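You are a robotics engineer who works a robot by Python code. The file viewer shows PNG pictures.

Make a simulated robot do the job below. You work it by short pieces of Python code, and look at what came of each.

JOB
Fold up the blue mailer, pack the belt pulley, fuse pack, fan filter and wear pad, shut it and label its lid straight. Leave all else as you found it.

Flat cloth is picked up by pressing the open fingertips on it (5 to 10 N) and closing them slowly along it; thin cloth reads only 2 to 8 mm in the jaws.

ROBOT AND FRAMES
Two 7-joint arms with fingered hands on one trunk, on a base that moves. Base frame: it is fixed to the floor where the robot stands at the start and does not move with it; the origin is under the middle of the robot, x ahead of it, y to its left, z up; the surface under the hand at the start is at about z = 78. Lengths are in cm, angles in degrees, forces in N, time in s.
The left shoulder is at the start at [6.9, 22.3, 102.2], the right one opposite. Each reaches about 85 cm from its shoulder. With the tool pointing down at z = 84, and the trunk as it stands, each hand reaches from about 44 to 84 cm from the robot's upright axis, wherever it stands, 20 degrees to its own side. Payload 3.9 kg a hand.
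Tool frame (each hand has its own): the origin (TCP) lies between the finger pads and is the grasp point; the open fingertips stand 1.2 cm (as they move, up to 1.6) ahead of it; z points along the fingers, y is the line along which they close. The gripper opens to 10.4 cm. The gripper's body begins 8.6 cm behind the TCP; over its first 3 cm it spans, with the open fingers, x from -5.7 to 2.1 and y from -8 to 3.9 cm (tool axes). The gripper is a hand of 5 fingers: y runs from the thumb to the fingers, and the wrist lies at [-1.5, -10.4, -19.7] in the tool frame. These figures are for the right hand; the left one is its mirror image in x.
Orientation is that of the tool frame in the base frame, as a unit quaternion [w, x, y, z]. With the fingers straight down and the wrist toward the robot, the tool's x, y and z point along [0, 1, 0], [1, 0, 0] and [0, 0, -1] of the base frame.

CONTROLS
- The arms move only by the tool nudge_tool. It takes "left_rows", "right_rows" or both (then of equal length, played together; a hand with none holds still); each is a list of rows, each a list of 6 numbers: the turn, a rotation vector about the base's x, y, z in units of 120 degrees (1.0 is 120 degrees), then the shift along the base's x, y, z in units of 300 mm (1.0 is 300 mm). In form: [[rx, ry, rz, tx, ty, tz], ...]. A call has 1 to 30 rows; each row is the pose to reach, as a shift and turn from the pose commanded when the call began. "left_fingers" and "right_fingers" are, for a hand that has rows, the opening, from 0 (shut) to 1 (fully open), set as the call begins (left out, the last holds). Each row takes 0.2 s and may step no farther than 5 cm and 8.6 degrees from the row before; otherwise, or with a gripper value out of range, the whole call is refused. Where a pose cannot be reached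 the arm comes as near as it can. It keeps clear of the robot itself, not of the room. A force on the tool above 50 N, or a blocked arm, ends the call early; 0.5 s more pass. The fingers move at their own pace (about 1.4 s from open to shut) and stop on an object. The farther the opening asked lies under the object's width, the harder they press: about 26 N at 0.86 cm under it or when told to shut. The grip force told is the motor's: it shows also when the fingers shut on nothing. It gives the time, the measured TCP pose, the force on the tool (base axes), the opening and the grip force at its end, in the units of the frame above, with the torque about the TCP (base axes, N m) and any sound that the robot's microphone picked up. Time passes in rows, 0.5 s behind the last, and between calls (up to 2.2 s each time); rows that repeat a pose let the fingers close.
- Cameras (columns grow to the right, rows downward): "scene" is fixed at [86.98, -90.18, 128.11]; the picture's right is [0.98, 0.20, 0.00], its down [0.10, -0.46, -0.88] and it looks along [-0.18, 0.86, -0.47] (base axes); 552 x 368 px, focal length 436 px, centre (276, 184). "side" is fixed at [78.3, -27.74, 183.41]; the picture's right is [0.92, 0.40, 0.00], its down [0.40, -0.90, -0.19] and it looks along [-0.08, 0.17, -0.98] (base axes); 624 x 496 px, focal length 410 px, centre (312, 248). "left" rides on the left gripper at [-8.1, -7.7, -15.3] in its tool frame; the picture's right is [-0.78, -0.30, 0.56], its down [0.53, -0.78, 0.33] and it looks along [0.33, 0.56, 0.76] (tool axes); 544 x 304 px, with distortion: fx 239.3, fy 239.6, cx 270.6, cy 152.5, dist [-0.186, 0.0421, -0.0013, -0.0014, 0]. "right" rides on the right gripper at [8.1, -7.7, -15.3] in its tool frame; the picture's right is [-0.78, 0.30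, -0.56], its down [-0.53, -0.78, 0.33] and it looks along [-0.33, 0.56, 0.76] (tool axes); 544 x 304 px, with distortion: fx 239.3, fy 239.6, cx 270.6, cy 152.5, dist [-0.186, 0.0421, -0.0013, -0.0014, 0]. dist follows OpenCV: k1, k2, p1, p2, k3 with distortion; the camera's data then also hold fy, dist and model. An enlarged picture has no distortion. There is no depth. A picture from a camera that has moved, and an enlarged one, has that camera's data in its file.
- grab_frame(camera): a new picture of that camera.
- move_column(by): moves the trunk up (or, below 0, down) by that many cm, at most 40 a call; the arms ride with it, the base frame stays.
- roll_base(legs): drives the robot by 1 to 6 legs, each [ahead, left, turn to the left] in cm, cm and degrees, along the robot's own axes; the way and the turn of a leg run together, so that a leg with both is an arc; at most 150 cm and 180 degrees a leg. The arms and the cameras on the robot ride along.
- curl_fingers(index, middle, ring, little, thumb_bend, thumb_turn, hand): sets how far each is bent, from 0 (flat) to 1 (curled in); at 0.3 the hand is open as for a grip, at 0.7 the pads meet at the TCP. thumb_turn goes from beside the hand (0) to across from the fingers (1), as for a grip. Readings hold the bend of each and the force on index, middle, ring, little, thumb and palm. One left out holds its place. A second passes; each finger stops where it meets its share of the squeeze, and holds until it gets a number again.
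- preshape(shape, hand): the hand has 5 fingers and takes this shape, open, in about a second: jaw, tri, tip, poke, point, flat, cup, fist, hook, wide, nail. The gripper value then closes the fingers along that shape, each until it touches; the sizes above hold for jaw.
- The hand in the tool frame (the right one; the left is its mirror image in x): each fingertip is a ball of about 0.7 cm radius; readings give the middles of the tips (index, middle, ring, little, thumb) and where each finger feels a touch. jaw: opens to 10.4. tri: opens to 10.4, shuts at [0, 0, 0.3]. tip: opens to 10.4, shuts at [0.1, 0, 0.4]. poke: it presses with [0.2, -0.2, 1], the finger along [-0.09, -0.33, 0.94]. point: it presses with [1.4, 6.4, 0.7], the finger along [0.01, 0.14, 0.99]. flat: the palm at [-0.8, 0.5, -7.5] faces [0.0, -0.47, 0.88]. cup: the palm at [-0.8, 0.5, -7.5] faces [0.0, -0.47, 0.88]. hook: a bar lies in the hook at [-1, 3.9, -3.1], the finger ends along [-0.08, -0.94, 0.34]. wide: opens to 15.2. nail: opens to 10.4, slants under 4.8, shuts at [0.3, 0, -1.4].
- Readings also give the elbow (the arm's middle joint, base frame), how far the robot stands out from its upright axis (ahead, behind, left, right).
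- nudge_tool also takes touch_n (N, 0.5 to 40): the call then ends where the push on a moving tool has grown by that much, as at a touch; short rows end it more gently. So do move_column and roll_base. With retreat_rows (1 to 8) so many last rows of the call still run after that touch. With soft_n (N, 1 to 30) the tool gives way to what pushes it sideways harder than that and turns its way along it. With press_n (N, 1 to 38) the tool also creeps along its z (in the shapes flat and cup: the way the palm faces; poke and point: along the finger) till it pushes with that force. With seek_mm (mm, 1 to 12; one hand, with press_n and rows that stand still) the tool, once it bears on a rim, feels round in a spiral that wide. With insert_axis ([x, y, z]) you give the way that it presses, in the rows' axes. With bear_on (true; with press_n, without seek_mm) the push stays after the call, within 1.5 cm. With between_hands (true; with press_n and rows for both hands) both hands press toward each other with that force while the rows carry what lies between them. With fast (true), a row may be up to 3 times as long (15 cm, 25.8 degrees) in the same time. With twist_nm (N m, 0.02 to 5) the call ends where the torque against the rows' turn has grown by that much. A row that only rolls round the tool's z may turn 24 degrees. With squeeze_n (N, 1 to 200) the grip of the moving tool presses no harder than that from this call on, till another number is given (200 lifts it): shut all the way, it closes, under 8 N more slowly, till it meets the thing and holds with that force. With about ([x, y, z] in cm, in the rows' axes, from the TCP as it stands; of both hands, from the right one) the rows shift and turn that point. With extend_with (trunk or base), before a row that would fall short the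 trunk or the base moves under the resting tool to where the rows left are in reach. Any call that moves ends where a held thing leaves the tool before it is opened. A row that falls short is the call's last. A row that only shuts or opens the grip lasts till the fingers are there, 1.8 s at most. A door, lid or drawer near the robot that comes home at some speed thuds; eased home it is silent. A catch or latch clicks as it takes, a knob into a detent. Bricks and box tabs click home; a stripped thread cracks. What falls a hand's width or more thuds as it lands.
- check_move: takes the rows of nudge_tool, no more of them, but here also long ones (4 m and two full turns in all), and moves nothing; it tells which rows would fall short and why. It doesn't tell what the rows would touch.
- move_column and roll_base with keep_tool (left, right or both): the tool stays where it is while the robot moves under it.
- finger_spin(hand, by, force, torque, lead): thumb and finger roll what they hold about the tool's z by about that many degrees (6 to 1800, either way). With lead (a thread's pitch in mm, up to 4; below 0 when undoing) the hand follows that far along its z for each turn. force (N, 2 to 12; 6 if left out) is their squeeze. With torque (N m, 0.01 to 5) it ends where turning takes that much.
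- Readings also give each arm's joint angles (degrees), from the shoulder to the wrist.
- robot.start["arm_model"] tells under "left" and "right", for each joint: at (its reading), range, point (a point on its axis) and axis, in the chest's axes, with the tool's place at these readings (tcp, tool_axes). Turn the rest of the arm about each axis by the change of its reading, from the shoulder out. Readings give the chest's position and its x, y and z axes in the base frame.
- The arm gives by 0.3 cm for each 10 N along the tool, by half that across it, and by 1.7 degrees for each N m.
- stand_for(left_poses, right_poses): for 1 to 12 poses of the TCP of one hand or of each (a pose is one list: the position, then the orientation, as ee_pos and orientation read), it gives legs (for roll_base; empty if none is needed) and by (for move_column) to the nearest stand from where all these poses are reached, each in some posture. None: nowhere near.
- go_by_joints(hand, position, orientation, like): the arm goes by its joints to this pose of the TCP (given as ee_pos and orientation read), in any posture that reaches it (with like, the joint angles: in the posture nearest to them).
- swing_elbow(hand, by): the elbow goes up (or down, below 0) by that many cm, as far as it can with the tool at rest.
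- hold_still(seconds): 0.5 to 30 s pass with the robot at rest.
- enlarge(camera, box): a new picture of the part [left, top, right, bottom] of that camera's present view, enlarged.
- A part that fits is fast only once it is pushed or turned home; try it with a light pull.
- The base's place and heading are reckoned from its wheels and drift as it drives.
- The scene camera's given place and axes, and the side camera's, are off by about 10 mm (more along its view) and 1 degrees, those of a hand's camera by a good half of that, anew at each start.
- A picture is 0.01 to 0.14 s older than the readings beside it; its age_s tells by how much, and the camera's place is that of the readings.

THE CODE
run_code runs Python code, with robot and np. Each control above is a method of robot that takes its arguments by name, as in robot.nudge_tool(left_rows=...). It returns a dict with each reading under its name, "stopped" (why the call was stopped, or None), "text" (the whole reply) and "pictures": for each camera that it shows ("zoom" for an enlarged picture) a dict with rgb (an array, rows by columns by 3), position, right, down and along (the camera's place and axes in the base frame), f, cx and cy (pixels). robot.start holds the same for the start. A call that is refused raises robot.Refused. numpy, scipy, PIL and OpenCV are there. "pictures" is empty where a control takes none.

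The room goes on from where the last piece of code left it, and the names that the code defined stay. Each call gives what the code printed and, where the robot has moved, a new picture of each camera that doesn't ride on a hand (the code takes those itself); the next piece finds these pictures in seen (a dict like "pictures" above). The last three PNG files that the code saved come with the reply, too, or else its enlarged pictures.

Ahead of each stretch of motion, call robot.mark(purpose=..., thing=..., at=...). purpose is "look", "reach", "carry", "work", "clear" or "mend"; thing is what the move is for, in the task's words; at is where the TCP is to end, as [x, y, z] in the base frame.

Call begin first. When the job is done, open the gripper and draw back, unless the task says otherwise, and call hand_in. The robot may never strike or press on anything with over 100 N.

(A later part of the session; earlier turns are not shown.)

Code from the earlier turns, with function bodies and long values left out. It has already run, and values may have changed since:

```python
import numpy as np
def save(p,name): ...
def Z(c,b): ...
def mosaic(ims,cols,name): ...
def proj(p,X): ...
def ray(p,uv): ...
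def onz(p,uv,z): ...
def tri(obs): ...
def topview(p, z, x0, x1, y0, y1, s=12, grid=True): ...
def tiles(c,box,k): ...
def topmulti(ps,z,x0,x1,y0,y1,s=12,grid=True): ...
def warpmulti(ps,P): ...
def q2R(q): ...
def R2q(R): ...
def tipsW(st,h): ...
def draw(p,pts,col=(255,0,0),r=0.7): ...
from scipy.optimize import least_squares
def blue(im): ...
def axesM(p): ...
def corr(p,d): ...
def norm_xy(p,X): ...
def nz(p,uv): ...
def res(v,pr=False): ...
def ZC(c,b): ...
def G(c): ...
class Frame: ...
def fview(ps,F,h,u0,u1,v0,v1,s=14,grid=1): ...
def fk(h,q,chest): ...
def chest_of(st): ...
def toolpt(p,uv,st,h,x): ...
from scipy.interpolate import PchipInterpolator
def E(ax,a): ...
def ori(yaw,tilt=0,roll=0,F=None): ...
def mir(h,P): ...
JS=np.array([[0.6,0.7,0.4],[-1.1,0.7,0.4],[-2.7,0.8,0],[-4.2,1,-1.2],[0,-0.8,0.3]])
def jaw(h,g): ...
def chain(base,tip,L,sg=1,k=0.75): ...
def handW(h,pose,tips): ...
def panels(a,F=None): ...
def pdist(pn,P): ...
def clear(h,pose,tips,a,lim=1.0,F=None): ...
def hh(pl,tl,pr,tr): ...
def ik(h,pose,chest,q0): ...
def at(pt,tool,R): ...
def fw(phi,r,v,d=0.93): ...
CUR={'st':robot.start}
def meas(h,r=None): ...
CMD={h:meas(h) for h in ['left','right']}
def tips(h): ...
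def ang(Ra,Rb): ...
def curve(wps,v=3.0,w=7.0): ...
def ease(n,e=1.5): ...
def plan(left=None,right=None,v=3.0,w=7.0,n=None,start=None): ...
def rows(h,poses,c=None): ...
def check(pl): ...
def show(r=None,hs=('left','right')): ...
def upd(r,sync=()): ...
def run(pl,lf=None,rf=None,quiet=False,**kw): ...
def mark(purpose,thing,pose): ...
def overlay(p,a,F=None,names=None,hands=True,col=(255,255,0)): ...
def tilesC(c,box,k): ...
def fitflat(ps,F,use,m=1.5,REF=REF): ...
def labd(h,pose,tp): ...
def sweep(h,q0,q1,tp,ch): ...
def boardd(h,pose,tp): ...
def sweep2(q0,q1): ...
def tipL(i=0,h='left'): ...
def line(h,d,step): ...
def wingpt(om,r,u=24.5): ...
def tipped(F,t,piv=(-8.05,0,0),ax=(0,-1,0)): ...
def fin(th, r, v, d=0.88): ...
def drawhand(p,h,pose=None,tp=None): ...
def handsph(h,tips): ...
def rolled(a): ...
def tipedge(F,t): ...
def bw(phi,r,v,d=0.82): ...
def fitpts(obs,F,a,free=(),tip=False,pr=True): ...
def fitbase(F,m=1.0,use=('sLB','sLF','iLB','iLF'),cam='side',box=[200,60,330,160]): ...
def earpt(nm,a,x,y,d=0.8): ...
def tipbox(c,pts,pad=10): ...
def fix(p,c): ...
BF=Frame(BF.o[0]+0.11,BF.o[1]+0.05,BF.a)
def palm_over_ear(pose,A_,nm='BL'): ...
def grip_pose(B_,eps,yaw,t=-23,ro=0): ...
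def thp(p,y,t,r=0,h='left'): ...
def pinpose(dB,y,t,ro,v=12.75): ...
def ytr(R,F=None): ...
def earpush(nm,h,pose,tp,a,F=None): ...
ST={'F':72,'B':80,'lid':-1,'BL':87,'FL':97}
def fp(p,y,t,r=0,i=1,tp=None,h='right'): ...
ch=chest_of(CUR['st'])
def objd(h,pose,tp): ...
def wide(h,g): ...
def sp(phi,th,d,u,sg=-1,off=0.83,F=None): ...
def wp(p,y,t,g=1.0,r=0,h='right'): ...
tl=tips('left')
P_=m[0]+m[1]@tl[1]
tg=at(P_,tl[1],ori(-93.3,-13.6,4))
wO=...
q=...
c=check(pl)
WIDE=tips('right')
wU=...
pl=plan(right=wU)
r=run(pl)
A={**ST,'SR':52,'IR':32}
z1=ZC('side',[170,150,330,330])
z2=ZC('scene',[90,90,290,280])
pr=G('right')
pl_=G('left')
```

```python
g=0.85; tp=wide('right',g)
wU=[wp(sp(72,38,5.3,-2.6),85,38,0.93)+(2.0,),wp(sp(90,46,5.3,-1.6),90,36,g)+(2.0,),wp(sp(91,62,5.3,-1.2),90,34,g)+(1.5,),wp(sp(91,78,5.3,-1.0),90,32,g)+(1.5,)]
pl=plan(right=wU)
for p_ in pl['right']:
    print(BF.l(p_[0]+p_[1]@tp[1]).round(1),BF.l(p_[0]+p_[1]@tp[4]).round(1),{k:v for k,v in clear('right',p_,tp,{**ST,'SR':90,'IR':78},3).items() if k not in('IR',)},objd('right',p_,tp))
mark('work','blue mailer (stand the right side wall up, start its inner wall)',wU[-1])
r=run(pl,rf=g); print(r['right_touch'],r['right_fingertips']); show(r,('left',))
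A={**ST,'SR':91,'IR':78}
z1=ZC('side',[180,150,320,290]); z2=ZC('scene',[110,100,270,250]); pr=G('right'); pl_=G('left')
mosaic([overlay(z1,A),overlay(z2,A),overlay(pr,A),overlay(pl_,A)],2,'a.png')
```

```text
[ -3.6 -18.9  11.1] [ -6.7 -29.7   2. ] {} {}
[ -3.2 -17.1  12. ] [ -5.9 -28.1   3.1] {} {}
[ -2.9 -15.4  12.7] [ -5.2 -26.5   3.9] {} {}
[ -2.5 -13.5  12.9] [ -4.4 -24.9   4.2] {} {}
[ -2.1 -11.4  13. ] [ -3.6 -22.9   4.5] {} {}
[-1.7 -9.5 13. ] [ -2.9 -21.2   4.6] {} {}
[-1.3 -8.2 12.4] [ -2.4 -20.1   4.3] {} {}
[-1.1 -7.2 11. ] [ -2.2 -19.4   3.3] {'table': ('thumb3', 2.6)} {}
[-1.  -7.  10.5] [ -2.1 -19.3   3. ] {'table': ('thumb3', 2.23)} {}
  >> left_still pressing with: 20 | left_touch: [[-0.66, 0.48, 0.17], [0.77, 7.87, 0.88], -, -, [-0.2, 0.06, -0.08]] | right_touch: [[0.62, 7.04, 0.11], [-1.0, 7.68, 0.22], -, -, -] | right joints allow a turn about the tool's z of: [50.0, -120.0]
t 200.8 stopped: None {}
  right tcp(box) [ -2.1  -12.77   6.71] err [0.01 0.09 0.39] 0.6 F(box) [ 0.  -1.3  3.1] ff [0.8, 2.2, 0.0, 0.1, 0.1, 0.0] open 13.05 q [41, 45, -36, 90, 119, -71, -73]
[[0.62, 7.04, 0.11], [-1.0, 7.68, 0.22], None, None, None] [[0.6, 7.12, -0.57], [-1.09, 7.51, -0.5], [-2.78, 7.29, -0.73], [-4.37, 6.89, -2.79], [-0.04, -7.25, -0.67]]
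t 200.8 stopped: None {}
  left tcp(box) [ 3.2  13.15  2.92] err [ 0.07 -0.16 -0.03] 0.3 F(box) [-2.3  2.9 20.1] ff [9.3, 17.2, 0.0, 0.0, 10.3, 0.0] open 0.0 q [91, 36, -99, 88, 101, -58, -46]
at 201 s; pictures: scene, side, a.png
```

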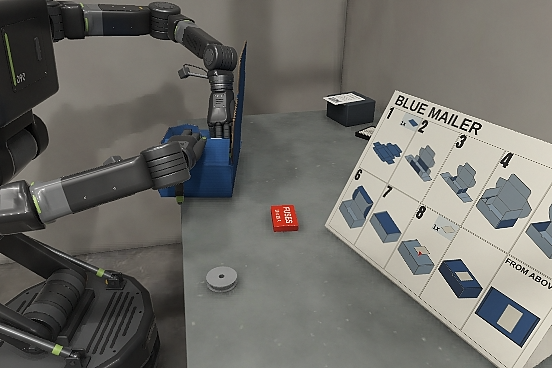

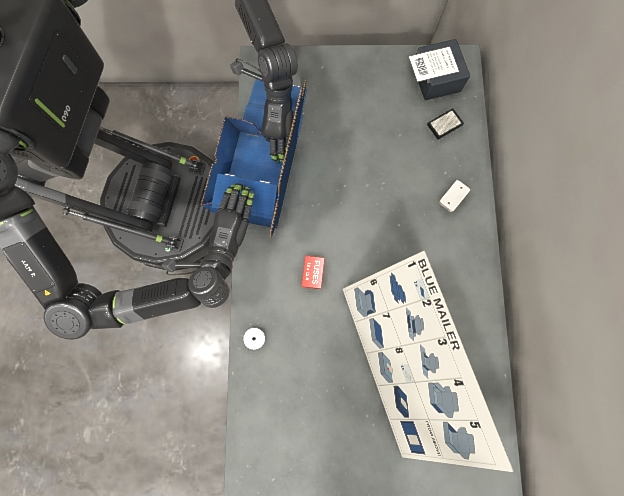

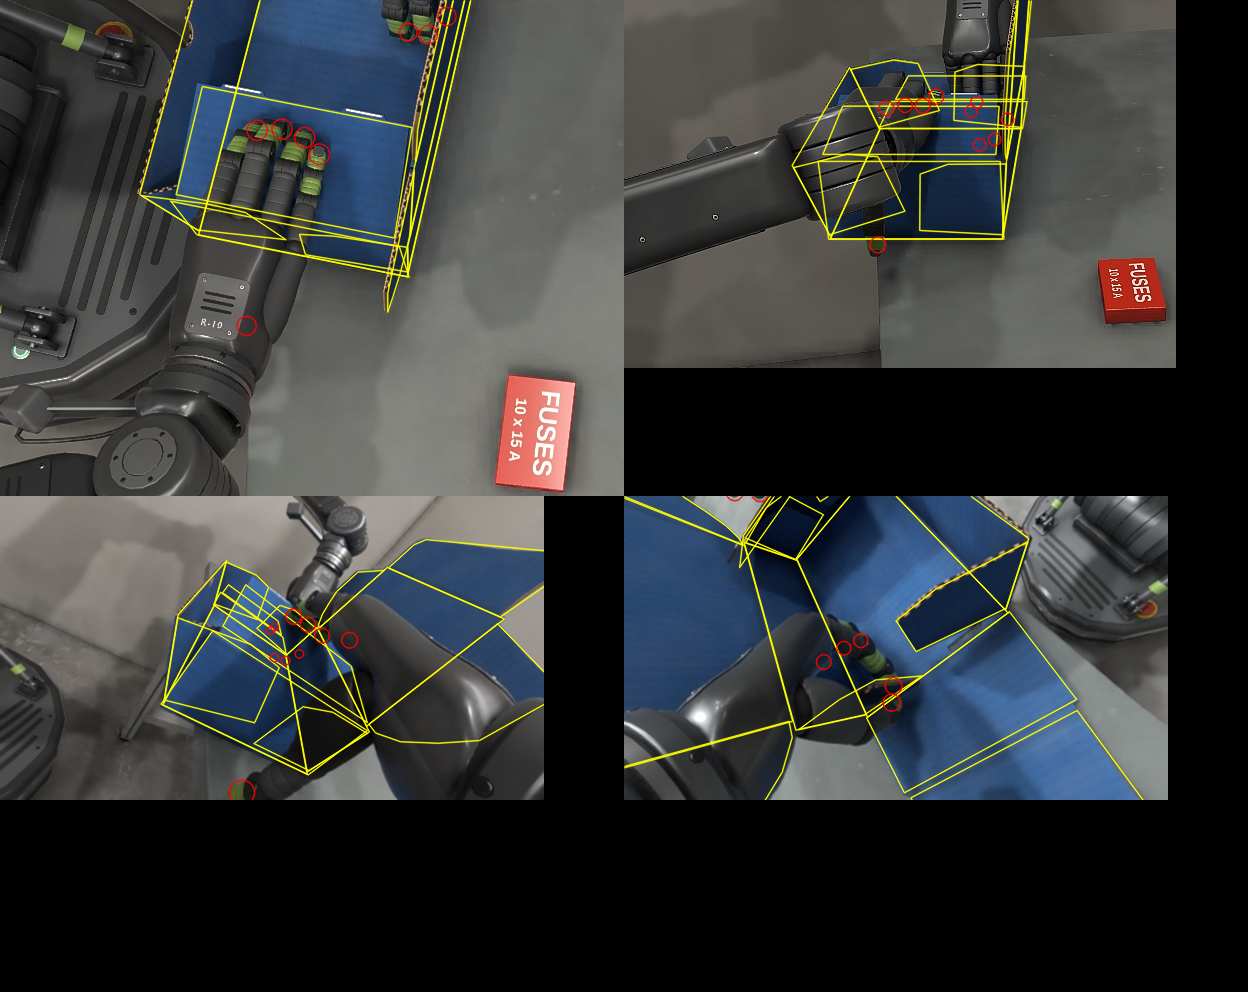

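```python
def rollpose(th,ht,gap=0,d=5.3,u=-1.0,h='right',phi=90,F=None):
    sg=-1 if h=='right' else 1; F=F or BF
    pf=np.array(sp(phi,th,d,u,sg)); pt=np.array([u,sg*(13.55+gap),ht]); dv=pf-pt; D=np.linalg.norm(dv)
    gs=np.linspace(0,1,101); Ds=[wide(h,g)[1,1]-wide(h,g)[4,1] for g in gs]; g=float(np.interp(D,Ds,gs))
    t=np.degrees(np.arctan2(dv[2],abs(dv[1]))); return at(F.w(pf),wide(h,g)[1],ori(-sg*90,t,0,F)),g,t
def look(A,box1=[180,150,320,290],box2=[110,100,270,250],name='a.png'):
    global z1,z2,pr,pl_
    z1=ZC('side',box1); z2=ZC('scene',box2); pr=G('right'); pl_=G('left')
    mosaic([overlay(z1,A),overlay(z2,A),overlay(pr,A),overlay(pl_,A)],2,name)
for th,ht,gap in [(93,3.4,1.8),(120,3.6,0.2),(150,3.4,0),(178,3.0,0)]:
    p_,g,t=rollpose(th,ht,gap); print(th,round(g,2),round(t),BF.l(p_[0]).round(1),clear('right',p_,wide('right',g),{**ST,'SR':90,'IR':th},1.5))
p_,g,t=rollpose(93,3.4,1.8)
mark('work','blue mailer (roll the right inner wall over)',rollpose(178,3.0)[0])
r=run({'right':[curve([CMD['right'],p_])[0](s) for s in (0.5,1)]},rf=g,squeeze_n=10); print(r['right_touch'],BF.l(tipsW(r,'right')).round(1).tolist())
p_,g,t=rollpose(120,3.6,0.2)
r=run({'right':[curve([CMD['right'],p_])[0](s) for s in (0.5,1)]},rf=g,squeeze_n=10); print(r['right_touch'],BF.l(tipsW(r,'right')).round(1).tolist()); show(r,('left',))
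look({**ST,'SR':90,'IR':120})
```

```text
93 0.58 34 [ -2.1 -11.2   6.6] {'IR': ('middle3', 0.04)}
120 0.39 24 [ -2.1 -10.5   5.5] {'FR': ('thumb3', 0.63), 'SR': ('thumb3', 0.33), 'IR': ('middle3', 0.04)}
150 0.23 8 [ -2.1 -11.    4.2] {'FR': ('thumb3', 0.4), 'SR': ('thumb3', 0.1), 'IR': ('middle3', 0.04)}
178 0.07 -3 [ -2.1 -12.2   3.3] {'FR': ('thumb3', 0.38), 'BR': ('ring3', 1.11), 'SR': ('thumb3', 0.08), 'IR': ('middle3', 0.04)}
  >> left_still pressing with: 20 | left_touch: [[-0.69, 0.49, 0.29], [0.68, 7.74, 0.97], -, -, [-0.18, 0.09, -0.12]] | right_touch: [[0.66, 5.19, 0.87], [-1.03, 5.74, 1.12], -, -, -] | right joints allow a turn about the tool's z of: [50.0, -120.0]
t 201.8 stopped: None {}
  right tcp(box) [ -2.22 -11.15   7.33] err [-0.13  0.06  0.69] 0.6 F(box) [-0.1 -2.4  7.9] ff [6.7, 1.6, 0.1, 0.1, 0.0, 0.1] open 9.63 q [41, 43, -36, 91, 120, -69, -72]
[[0.66, 5.19, 0.87], [-1.03, 5.74, 1.12], None, None, None] [[-2.8, -6.6, 10.0], [-1.2, -6.3, 10.2], [0.6, -6.9, 10.3], [2.1, -7.6, 11.9], [-2.1, -15.7, 3.9]]
  >> left_still pressing with: 20 | left_touch: [[-0.73, 0.53, 0.31], [0.62, 7.74, 0.89], -, -, [-0.24, 0.16, -0.16]] | right_touch: [[0.67, 5.26, 0.99], [-0.63, 5.13, 0.89], [-3.19, 4.57, 0.67], -, -] | right joints allow a turn about the tool's z of: [200.0, -130.0]
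t 203.0 stopped: None {}
  right tcp(box) [ -1.95 -10.6    7.33] err [0. 0. 0.] 0.0 F(box) [ -2.7 -10.6  28.1] ff [0.7, 22.3, 4.9, 0.1, 0.1, 0.0] open 7.47 q [46, 44, -40, 94, 112, -68, -66]
[[0.67, 5.26, 0.99], [-0.63, 5.13, 0.89], [-3.19, 4.57, 0.67], None, None] [[-2.7, -5.4, 9.4], [-1.0, -6.0, 9.5], [0.7, -6.6, 9.4], [2.2, -7.3, 10.6], [-1.9, -13.7, 5.4]]
t 203.0 stopped: None {}
  left tcp(box) [ 3.15 13.12  2.93] err [ 0.02 -0.19 -0.02] 0.3 F(box) [-1.5  4.3 19.7] ff [9.5, 18.3, 0.0, 0.0, 10.6, 0.0] open 0.0 q [91, 36, -99, 88, 101, -58, -46]
at 203 s; pictures: scene, side, a.png
```

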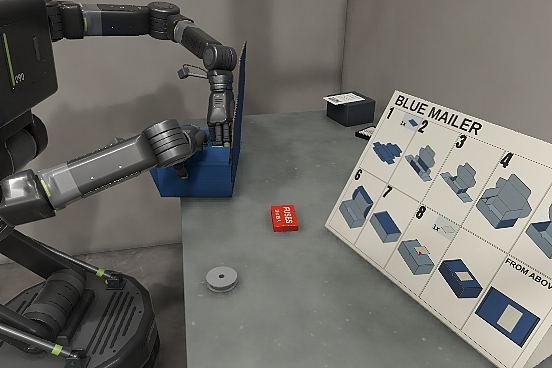

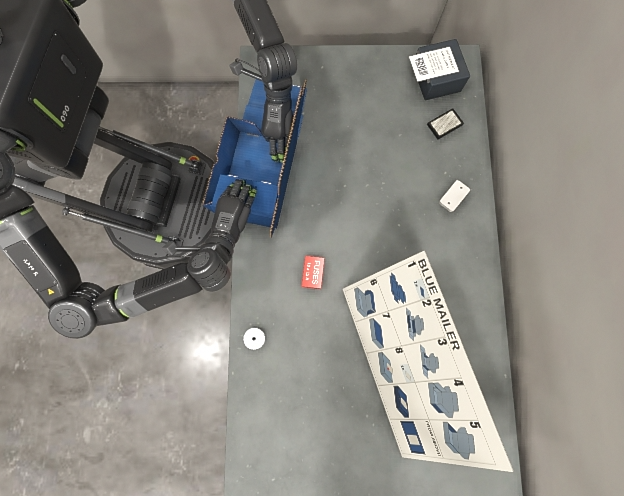

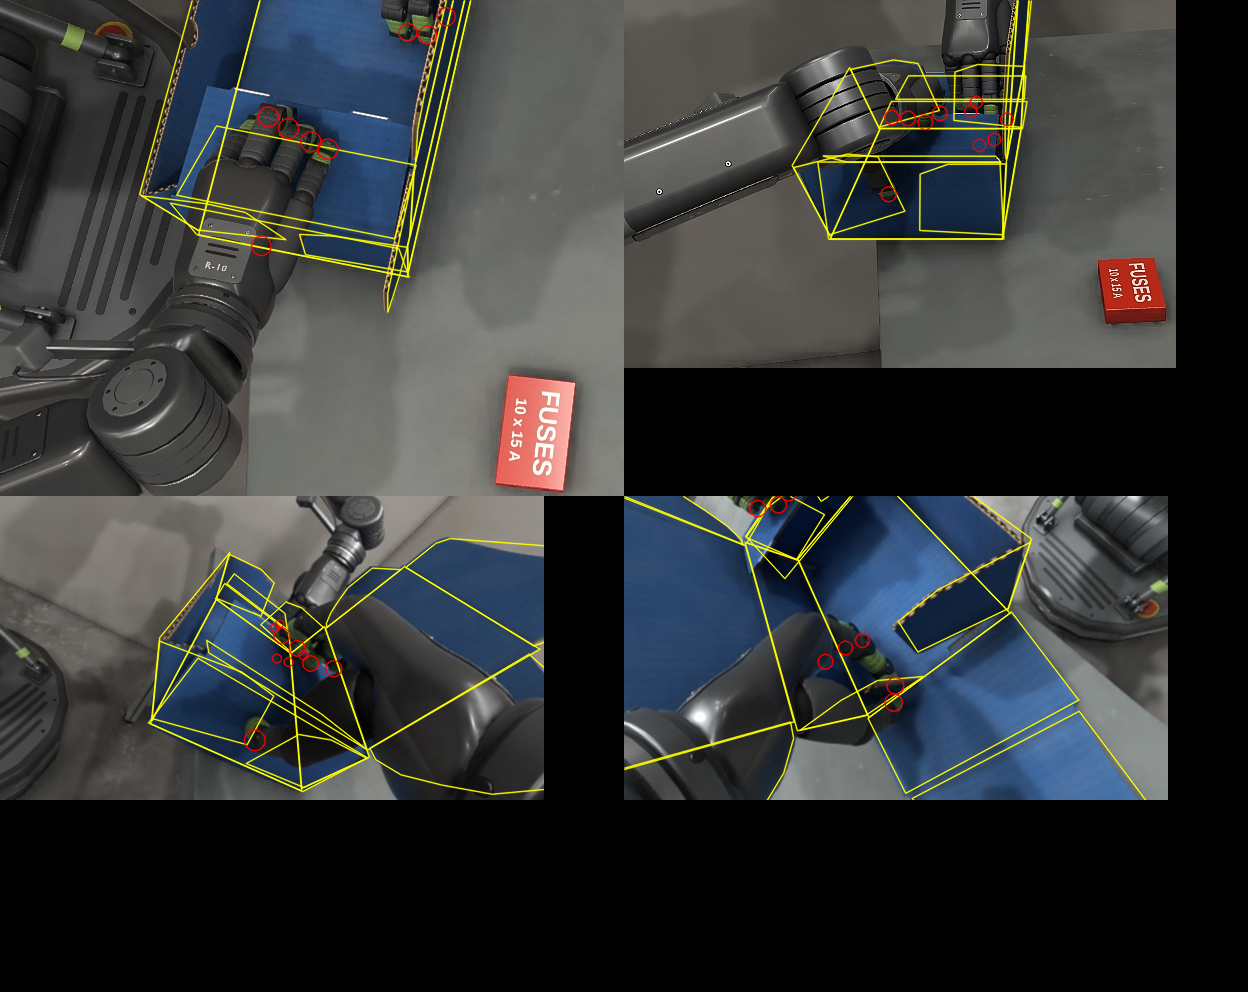

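```python
CMD['right']=p_
A={**ST,'F':74,'SR':91,'IR':88,'FR':115}
a1=ZC('left',[100,0,230,100]); a2=ZC('right',[130,90,290,250]); a3=ZC('side',[195,165,290,235]); a4=ZC('scene',[135,120,245,205])
mosaic([a1['rgb'],a2['rgb'],a3['rgb'],a4['rgb']],2,'a.png')
mosaic([overlay(a,A) for a in (a1,a2,a3,a4)],2,'b.png')
```

```text
at 203 s; pictures: a.png, b.png
```

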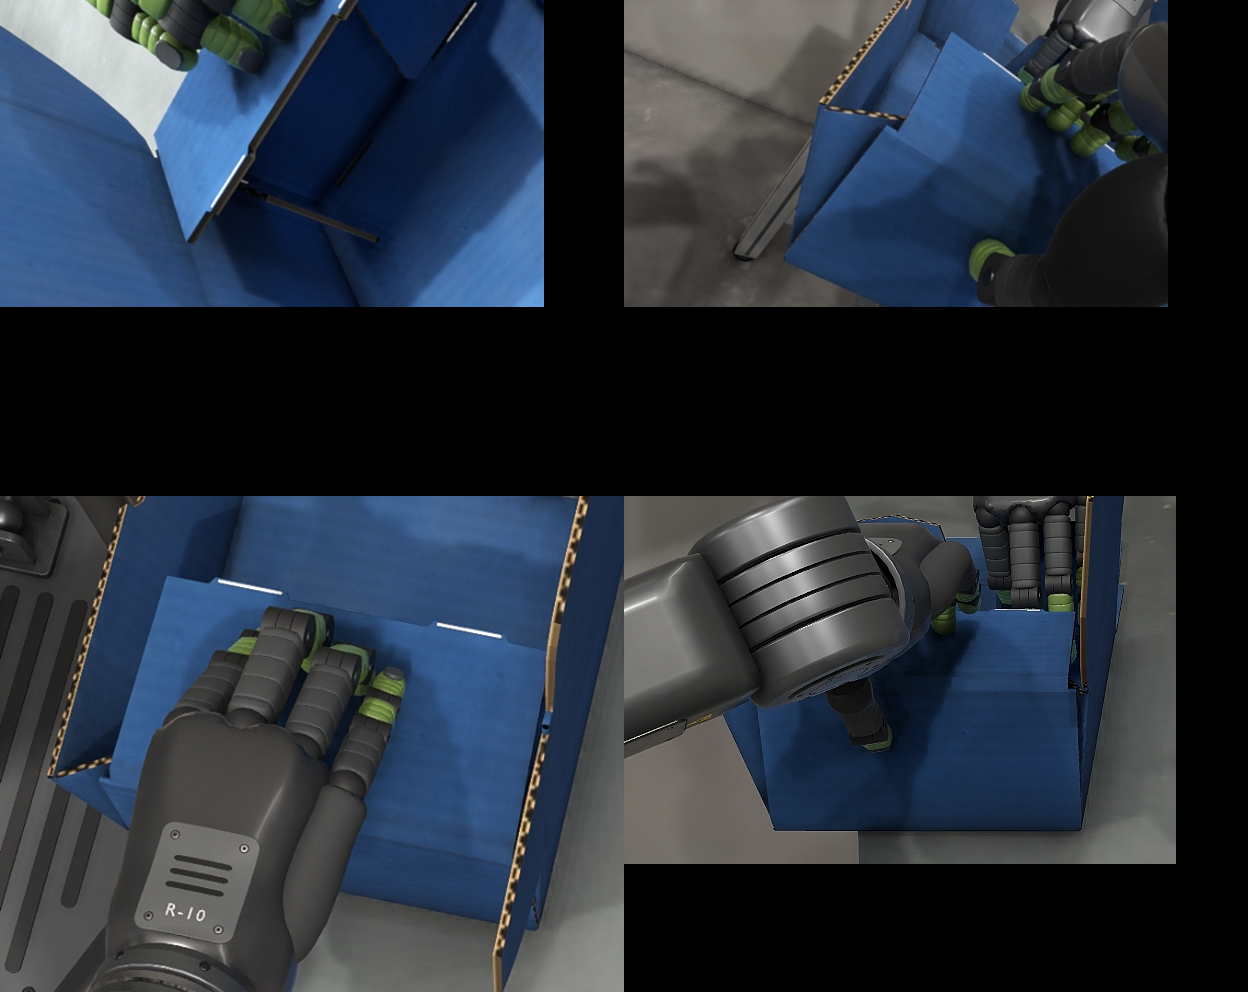

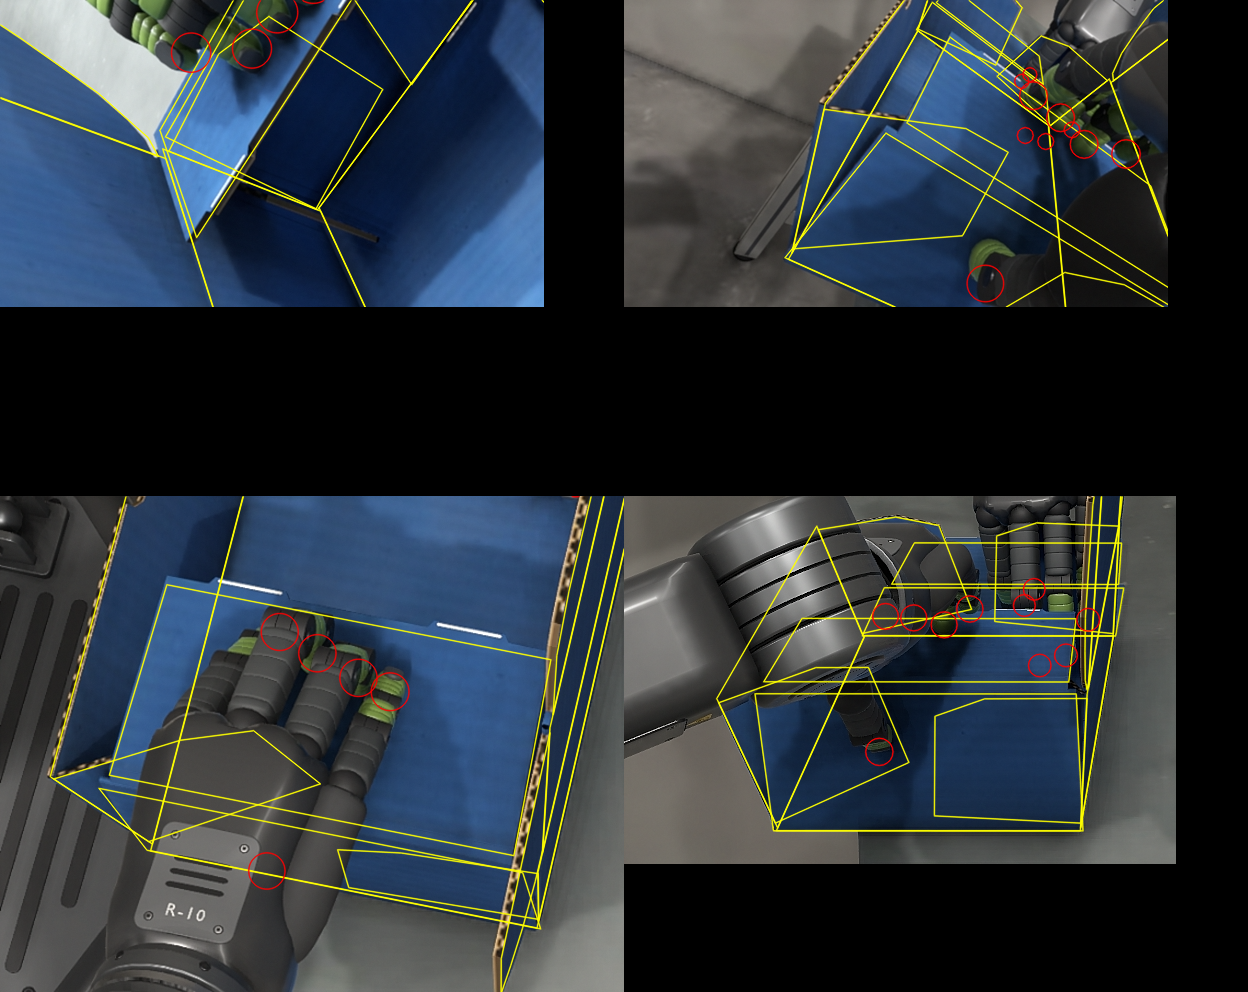

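```python
W85=np.array([[0.6,7.12,-0.57],[-1.09,7.42,-0.5],[-2.78,7.29,-0.73],[-4.37,6.89,-2.79],[-0.0,-7.25,-0.67]])
W62=np.array([[0.63,5.45,0.36],[-1.09,5.42,0.42],[-2.72,5.48,0.04],[-4.35,5.4,-1.7],[0,-5.52,0.23]])
W30=np.array([[0.62,3.0,0.78],[-1.09,3.0,0.85],[-2.72,3.05,0.45],[-4.3,3.2,-1.1],[0,-3.1,0.7]])
def wide(h,g): return mir(h,PchipInterpolator([0,0.3,0.62,0.85,1],np.array([JS,W30,W62,W85,WIDE]))(g))
def two(pf,pt,roll=0,h='right',i=1,F=None):
    F=F or BF; pf=np.array(pf,float); pt=np.array(pt,float); dv=pf-pt
    def f(x):
        T=wide(h,x[2]); return F.R.T@(ori(x[0],x[1],roll,F)@(T[i]-T[4]))-dv
    s=least_squares(f,[np.degrees(np.arctan2(dv[1],dv[0])),20,0.5],bounds=([-200,-90,0],[200,90,1]))
    return at(F.w(pf),wide(h,s.x[2])[i],ori(s.x[0],s.x[1],roll,F)),float(s.x[2]),s.x.round(2)
ch=chest_of(CUR['st']); q=np.array(CUR['st']['right_joint angles'])
print('shoulder',BF.l(fk('right',q,ch)[2][1]).round(1))
for nm,pf,pt,A in [('a',[-1.2,-6.8,10.4],[-2.5,-16.8,5.6],dict(SR=87,IR=78)),('b',[-2.5,-7.0,10.7],[-8.0,-15.8,6.2],dict(SR=87,IR=76)),('c',[-3.3,-7.0,10.7],[-12.6,-12.2,6.8],dict(SR=87,IR=76)),
   ('d',[-3.3,-7.3,10.5],[-9.35,-10.7,6.8],dict(SR=86,IR=78,F=87)),('e',[-3.3,-7.7,7.0],[-9.15,-11.1,3.3],dict(SR=86,IR=120,F=87))]:
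    p_,g,x=two(pf,pt); q,er=ik('right',p_,ch,q); tp=wide('right',g)
    print(nm,x,q.round(),round(er,2),BF.l(p_[0]+tp@p_[1].T).round(1).tolist(),clear('right',p_,tp,{**ST,**A},1.0),hh(meas('left'),tips('left'),p_,tp))
```

```text
shoulder [-44.4 -20.9  33.4]
a [88.8  26.57  0.63] [ 45.  45. -39.  94. 113. -69. -64.] 0.0 [[-2.9, -6.8, 10.5], [-1.2, -6.8, 10.4], [0.4, -7.0, 10.8], [2.0, -7.9, 12.3], [-2.5, -16.8, 5.6]] {'IR': ('middle3', -0.61)} (12.3, 'middle1', 'ring3')
b [64.02 24.54  0.64] [ 30.  55. -32. 121.  86. -46. -27.] 0.0 [[-4.1, -6.3, 10.8], [-2.5, -7.0, 10.7], [-1.1, -7.8, 11.1], [0.0, -9.3, 12.6], [-8.0, -15.8, 6.2]] {'IR': ('index3', -0.64)} (13.2, 'middle1', 'middle3')
c [35.08 21.17  0.64] [ 16.  35. -23. 141.  32. -70.  15.] 0.0 [[-4.3, -5.6, 10.8], [-3.3, -7.0, 10.7], [-2.4, -8.4, 11.1], [-2.1, -10.1, 12.7], [-12.6, -12.2, 6.8]] {'IR': ('index3', -0.66)} (13.0, 'middle1', 'index3')
d [38.37 29.53  0.41] [ 11.  37. -21. 138.  34. -55.   9.] 0.0 [[-4.4, -6.0, 10.6], [-3.3, -7.3, 10.5], [-2.4, -8.7, 10.9], [-2.0, -10.4, 12.3], [-9.3, -10.7, 6.8]] {'F': ('thumb3', 0.08), 'FR': ('thumb3', 0.97), 'IR': ('index3', -0.66)} (13.2, 'middle1', 'index3')
e [39.44 30.17  0.4 ] [  6.  39. -22. 133.  35. -45.   5.] 0.0 [[-4.4, -6.4, 7.1], [-3.3, -7.7, 7.0], [-2.4, -9.1, 7.4], [-1.9, -10.7, 8.8], [-9.1, -11.1, 3.3]] {'F': ('thumb3', 0.06), 'FR': ('thumb3', 0.68), 'IR': ('ring3', -0.22)} (12.8, 'middle1', 'index3')
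at 203 s; pictures: none, as the robot has not moved
```

```python
WP=[two([-1.2,-7.0,10.7],[-2.5,-16.8,5.6],0),two([-2.6,-7.3,11.0],[-8.0,-16.0,6.6],5),two([-4.0,-7.2,11.0],[-12.9,-12.6,7.0],10)]
q=np.array(CUR['st']['right_joint angles'])
for p_,g,x in WP:
    q,er=ik('right',p_,ch,q); tp=wide('right',g); print(x,q.round(),round(er,2),BF.l(p_[0]+tp@p_[1].T).round(1).tolist())
g=0.635; tp=wide('right',g)
pl=plan(right=[WP[0][0]+(1.2,),WP[1][0],WP[2][0]],w=6.5)
for p_ in pl['right']: print(BF.l(p_[0]+p_[1]@tp[1]).round(1),BF.l(p_[0]+p_[1]@tp[4]).round(1),clear('right',p_,tp,{**ST,'SR':87,'IR':78},1.2))
c=check(pl)
```

```text
[88.77 28.42  0.63] [ 44.  45. -38.  94. 115. -69. -66.] 0.0 [[-2.9, -7.0, 10.8], [-1.2, -7.0, 10.7], [0.4, -7.2, 11.1], [2.0, -8.1, 12.6], [-2.5, -16.8, 5.6]]
[66.48 24.99  0.63] [ 34.  56. -36. 117.  96. -47. -32.] 0.0 [[-4.2, -6.6, 11.2], [-2.6, -7.3, 11.0], [-1.1, -8.1, 11.2], [0.2, -9.5, 12.6], [-8.0, -16.0, 6.6]]
[41.27 23.52  0.63] [ 14.  44. -19. 136.  51. -56.  13.] 0.0 [[-5.1, -5.9, 11.4], [-4.0, -7.2, 11.0], [-3.0, -8.5, 11.1], [-2.3, -10.4, 12.3], [-12.9, -12.6, 7.0]]
[-1.  -5.5  7.9] [ -2.1 -15.8   3.4] {'IR': ('index2', -0.82)}
[-1.2 -6.3  9.4] [ -2.3 -16.3   4.5] {'IR': ('index3', -0.72)}
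[-1.2 -6.8 10.4] [ -2.4 -16.7   5.3] {'IR': ('middle3', -0.59)}
[-1.2 -7.  10.9] [ -2.7 -16.9   5.7] {'IR': ('middle3', -0.11)}
[-1.5 -7.1 11. ] [ -3.9 -16.8   6. ] {'IR': ('middle3', 0.05)}
[-2.  -7.1 11. ] [ -5.8 -16.6   6.3] {'IR': ('middle3', 0.08)}
[-2.5 -7.2 11. ] [ -7.6 -16.2   6.6] {'IR': ('middle3', 0.11)}
[-2.8 -7.4 11.1] [ -9.  -15.6   6.7] {'IR': ('middle3', 0.17)}
[-3.2 -7.4 11.1] [-10.3 -14.9   6.8] {'IR': ('middle3', 0.2)}
[-3.5 -7.3 11.1] [-11.5 -14.    6.9] {'FR': ('thumb3', 1.18), 'IR': ('middle3', 0.18)}
[-3.9 -7.2 11. ] [-12.6 -13.    7. ] {'IR': ('middle3', 0.13)}
[-4.  -7.2 11. ] [-12.9 -12.6   7. ] {'IR': ('middle3', 0.1)}
check: every row is in reach
right fingertips at the last pose, as now bent (base frame): [[43.8, -3.4, 89.3], [44.9, -4.7, 89.1], [45.9, -6.1, 88.7], [47.0, -7.5, 89.6], [39.4, -9.3, 86.2]]
at 203 s; pictures: scene, side
```

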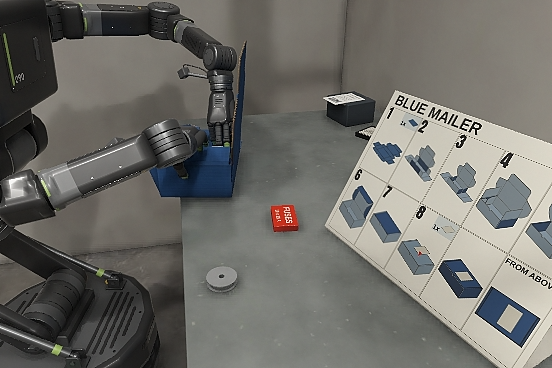

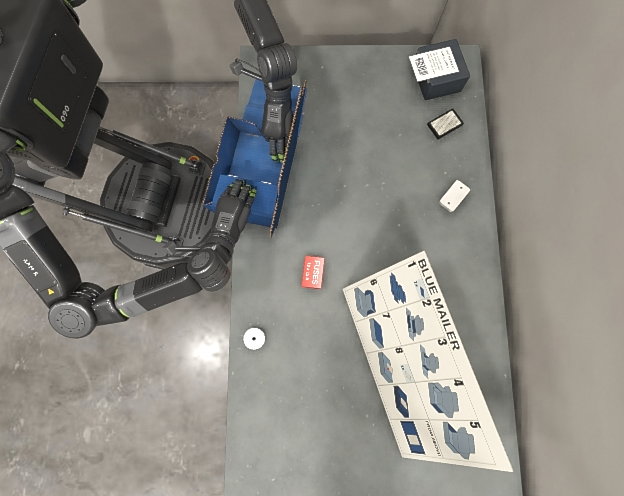

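```python
mark('mend','blue mailer (ease the inner wall, thumb round to the front wall)',WP[2][0])
r=run(pl,rf=g,squeeze_n=10); print(r['right_touch'],BF.l(tipsW(r,'right')).round(1).tolist()); show(r,('left',))
A={**ST,'SR':87,'IR':78}
def look2(A):
    global a1,a2,a3,a4
    a1=ZC('left',[100,0,230,100]); a2=G('right'); a3=ZC('side',[195,165,290,235]); a4=ZC('scene',[135,120,245,205])
    mosaic([a['rgb'] for a in (a1,a2,a3,a4)],2,'a.png'); mosaic([overlay(a,A) for a in (a1,a2,a3,a4)],2,'b.png')
look2(A)
```

```text
>> left_still pressing with: 20 | left_touch: [[-0.71, 0.52, 0.28], [0.79, 7.79, 0.89], -, -, [-0.2, 0.1, -0.13]] | right_touch: [-, [-0.78, 5.74, 1.23], -, -, -] | right joints allow a turn about the tool's z of: [30.0, -220.0]
t 206.8 stopped: None {}
  right tcp(box) [-8.82 -9.69  9.51] err [ 0.   -0.11  0.12] 0.1 F(box) [0.1 0.3 0.8] ff [0.3, 1.0, 0.1, 0.0, 0.0, 0.0] open 9.56 q [26, 59, -36, 137, 47, -43, 28]
[None, [-0.78, 5.74, 1.23], None, None, None] [[-5.1, -6.0, 11.4], [-3.9, -7.3, 11.1], [-3.0, -8.7, 11.2], [-2.4, -10.6, 12.6], [-12.9, -12.7, 7.0]]
t 206.8 stopped: None {}
  left tcp(box) [ 3.11 13.27  2.94] err [-0.02 -0.04 -0.01] 0.4 F(box) [-2.5  2.9 19.8] ff [9.3, 17.6, 0.0, 0.0, 10.2, 0.0] open 0.0 q [91, 36, -99, 88, 101, -58, -46]
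at 207 s; pictures: scene, side, a.png, b.png
```

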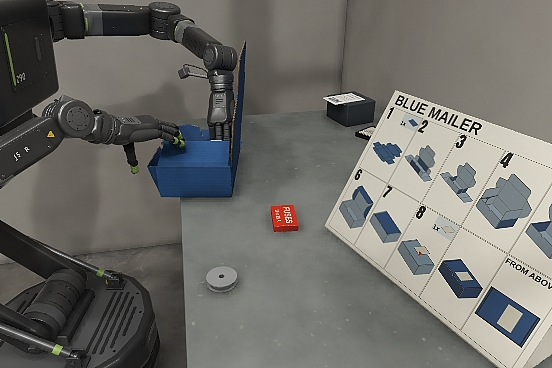

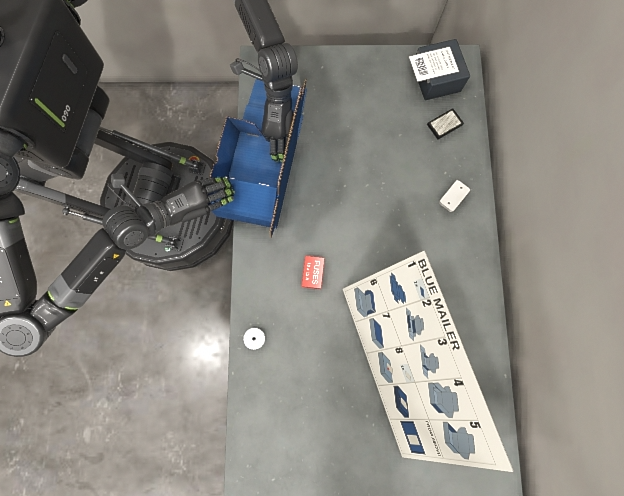

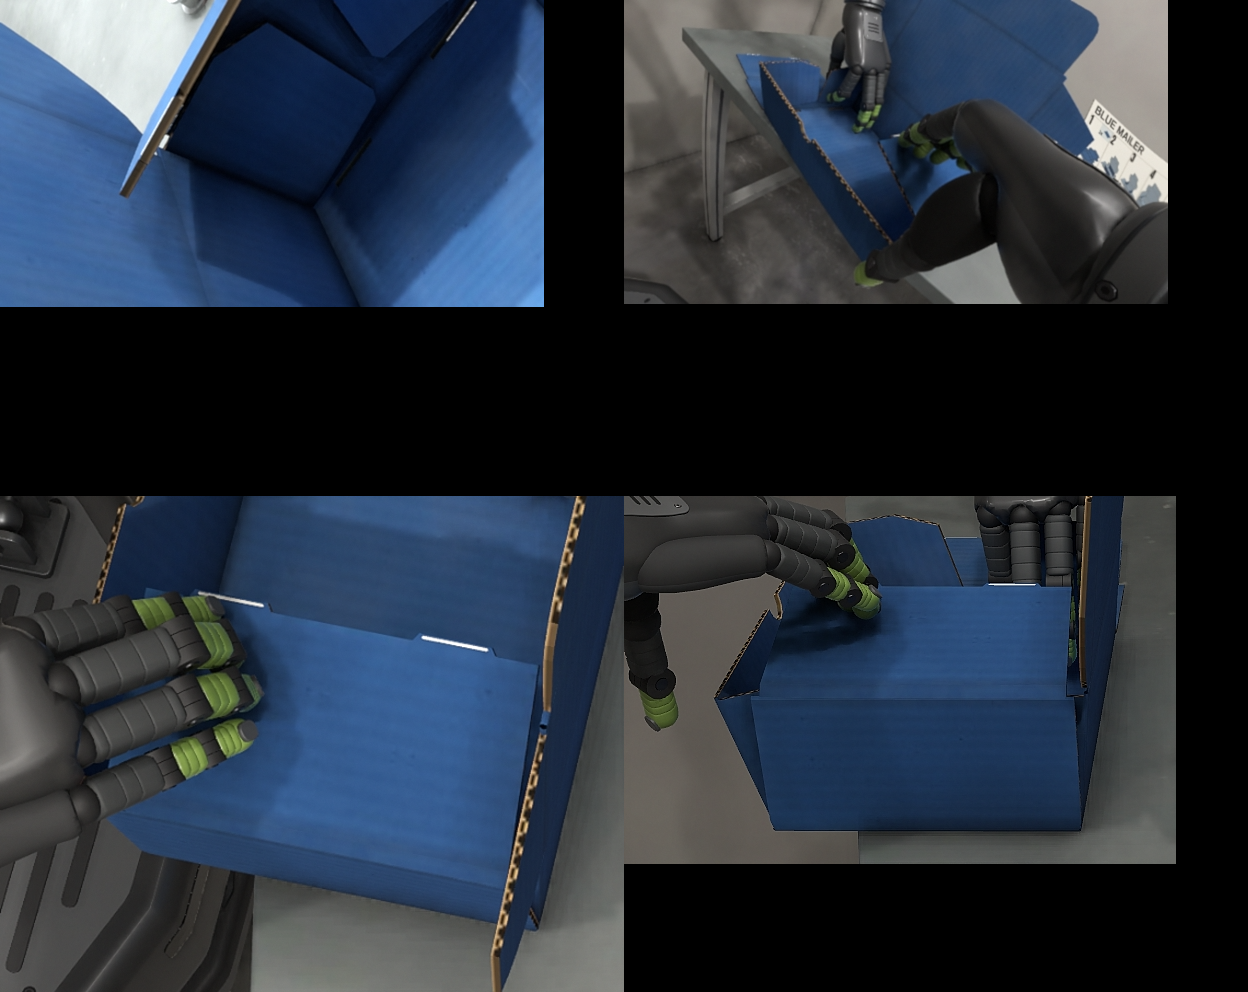

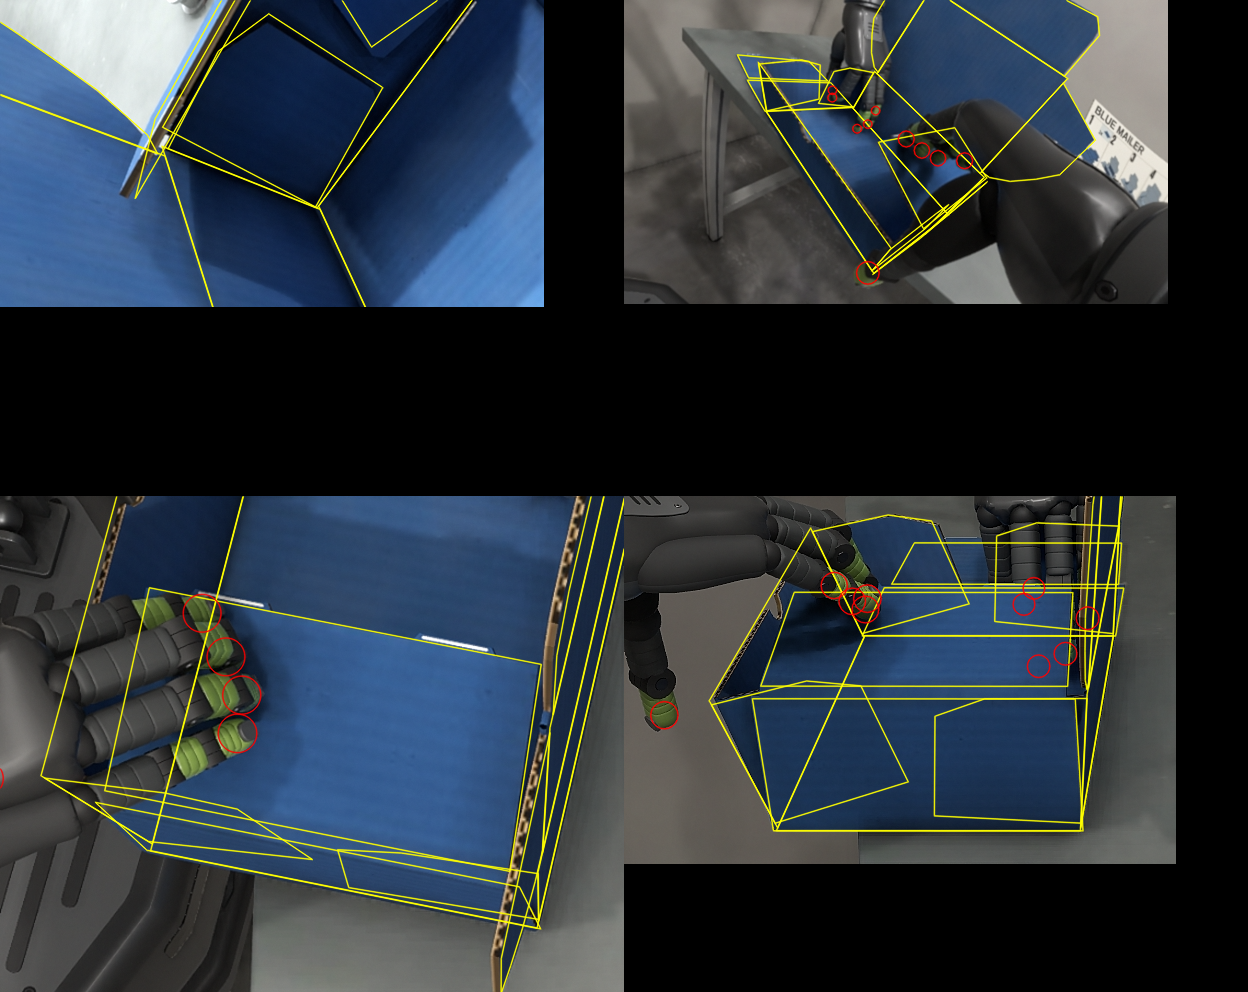

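```python
p_,g,x=two([-3.6,-7.7,10.7],[-9.25,-10.9,6.6],7); print(x)
tp=wide('right',g); print(BF.l(p_[0]+tp@p_[1].T).round(1).tolist(),clear('right',p_,tp,{**ST,'F':87,'SR':86,'IR':80},1.0))
f_=curve([CMD['right'],p_])[0]; pl={'right':[f_(s) for s in (0.4,0.8,1.0)]}
mark('work','blue mailer (push the front wall upright with the thumb)',p_)
r=run(pl,rf=g,squeeze_n=10); print(r['right_touch'],r['right_fingertips'],BF.l(tipsW(r,'right')).round(1).tolist()); show(r,('left',))
look2({**ST,'F':86,'SR':87,'IR':80})
```

```text
[43.81 35.31  0.4 ]
[[-4.8, -6.5, 11.0], [-3.6, -7.7, 10.7], [-2.6, -9.0, 10.9], [-2.0, -10.9, 12.0], [-9.2, -10.9, 6.6]] {'F': ('thumb3', -0.01), 'FR': ('thumb3', 0.68), 'IR': ('index3', -0.04)}
  >> left_still pressing with: 20 | left_touch: [[-0.64, 0.5, 0.33], [0.67, 7.75, 0.84], -, -, [-0.22, 0.16, -0.11]] | right_touch: [[0.74, 3.85, 0.97], -, -, -, [-0.38, -2.86, 0.57]] | right joints allow a turn about the tool's z of: [100.0, -10.0]
t 207.9 stopped: None {}
  right tcp(box) [-6.97 -9.35  9.28] err [ 0.04 -0.13 -0.05] 0.3 F(box) [-0.2 -0.6  0.3] ff [1.0, 0.0, 0.0, 0.0, 1.1, 0.0] open 6.53 q [18, 59, -34, 134, 39, -27, 24]
[[0.74, 3.85, 0.97], None, None, None, [-0.38, -2.86, 0.57]] [[0.63, 3.95, 0.45], [-1.07, 4.21, 0.41], [-2.66, 4.12, 0.03], [-4.19, 4.08, -1.2], [0.09, -3.33, 0.46]] [[-4.7, -6.6, 11.2], [-3.4, -7.8, 11.2], [-2.5, -9.1, 11.3], [-1.9, -10.8, 12.1], [-9.0, -10.8, 7.0]]
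t 207.9 stopped: None {}
  left tcp(box) [ 3.11 13.27  2.94] err [-0.02 -0.04 -0.01] 0.4 F(box) [-3.4  3.4 20.2] ff [9.4, 17.8, 0.1, 0.0, 10.2, 0.1] open 0.0 q [91, 36, -99, 88, 101, -58, -46]
at 208 s; pictures: scene, side, a.png, b.png
```

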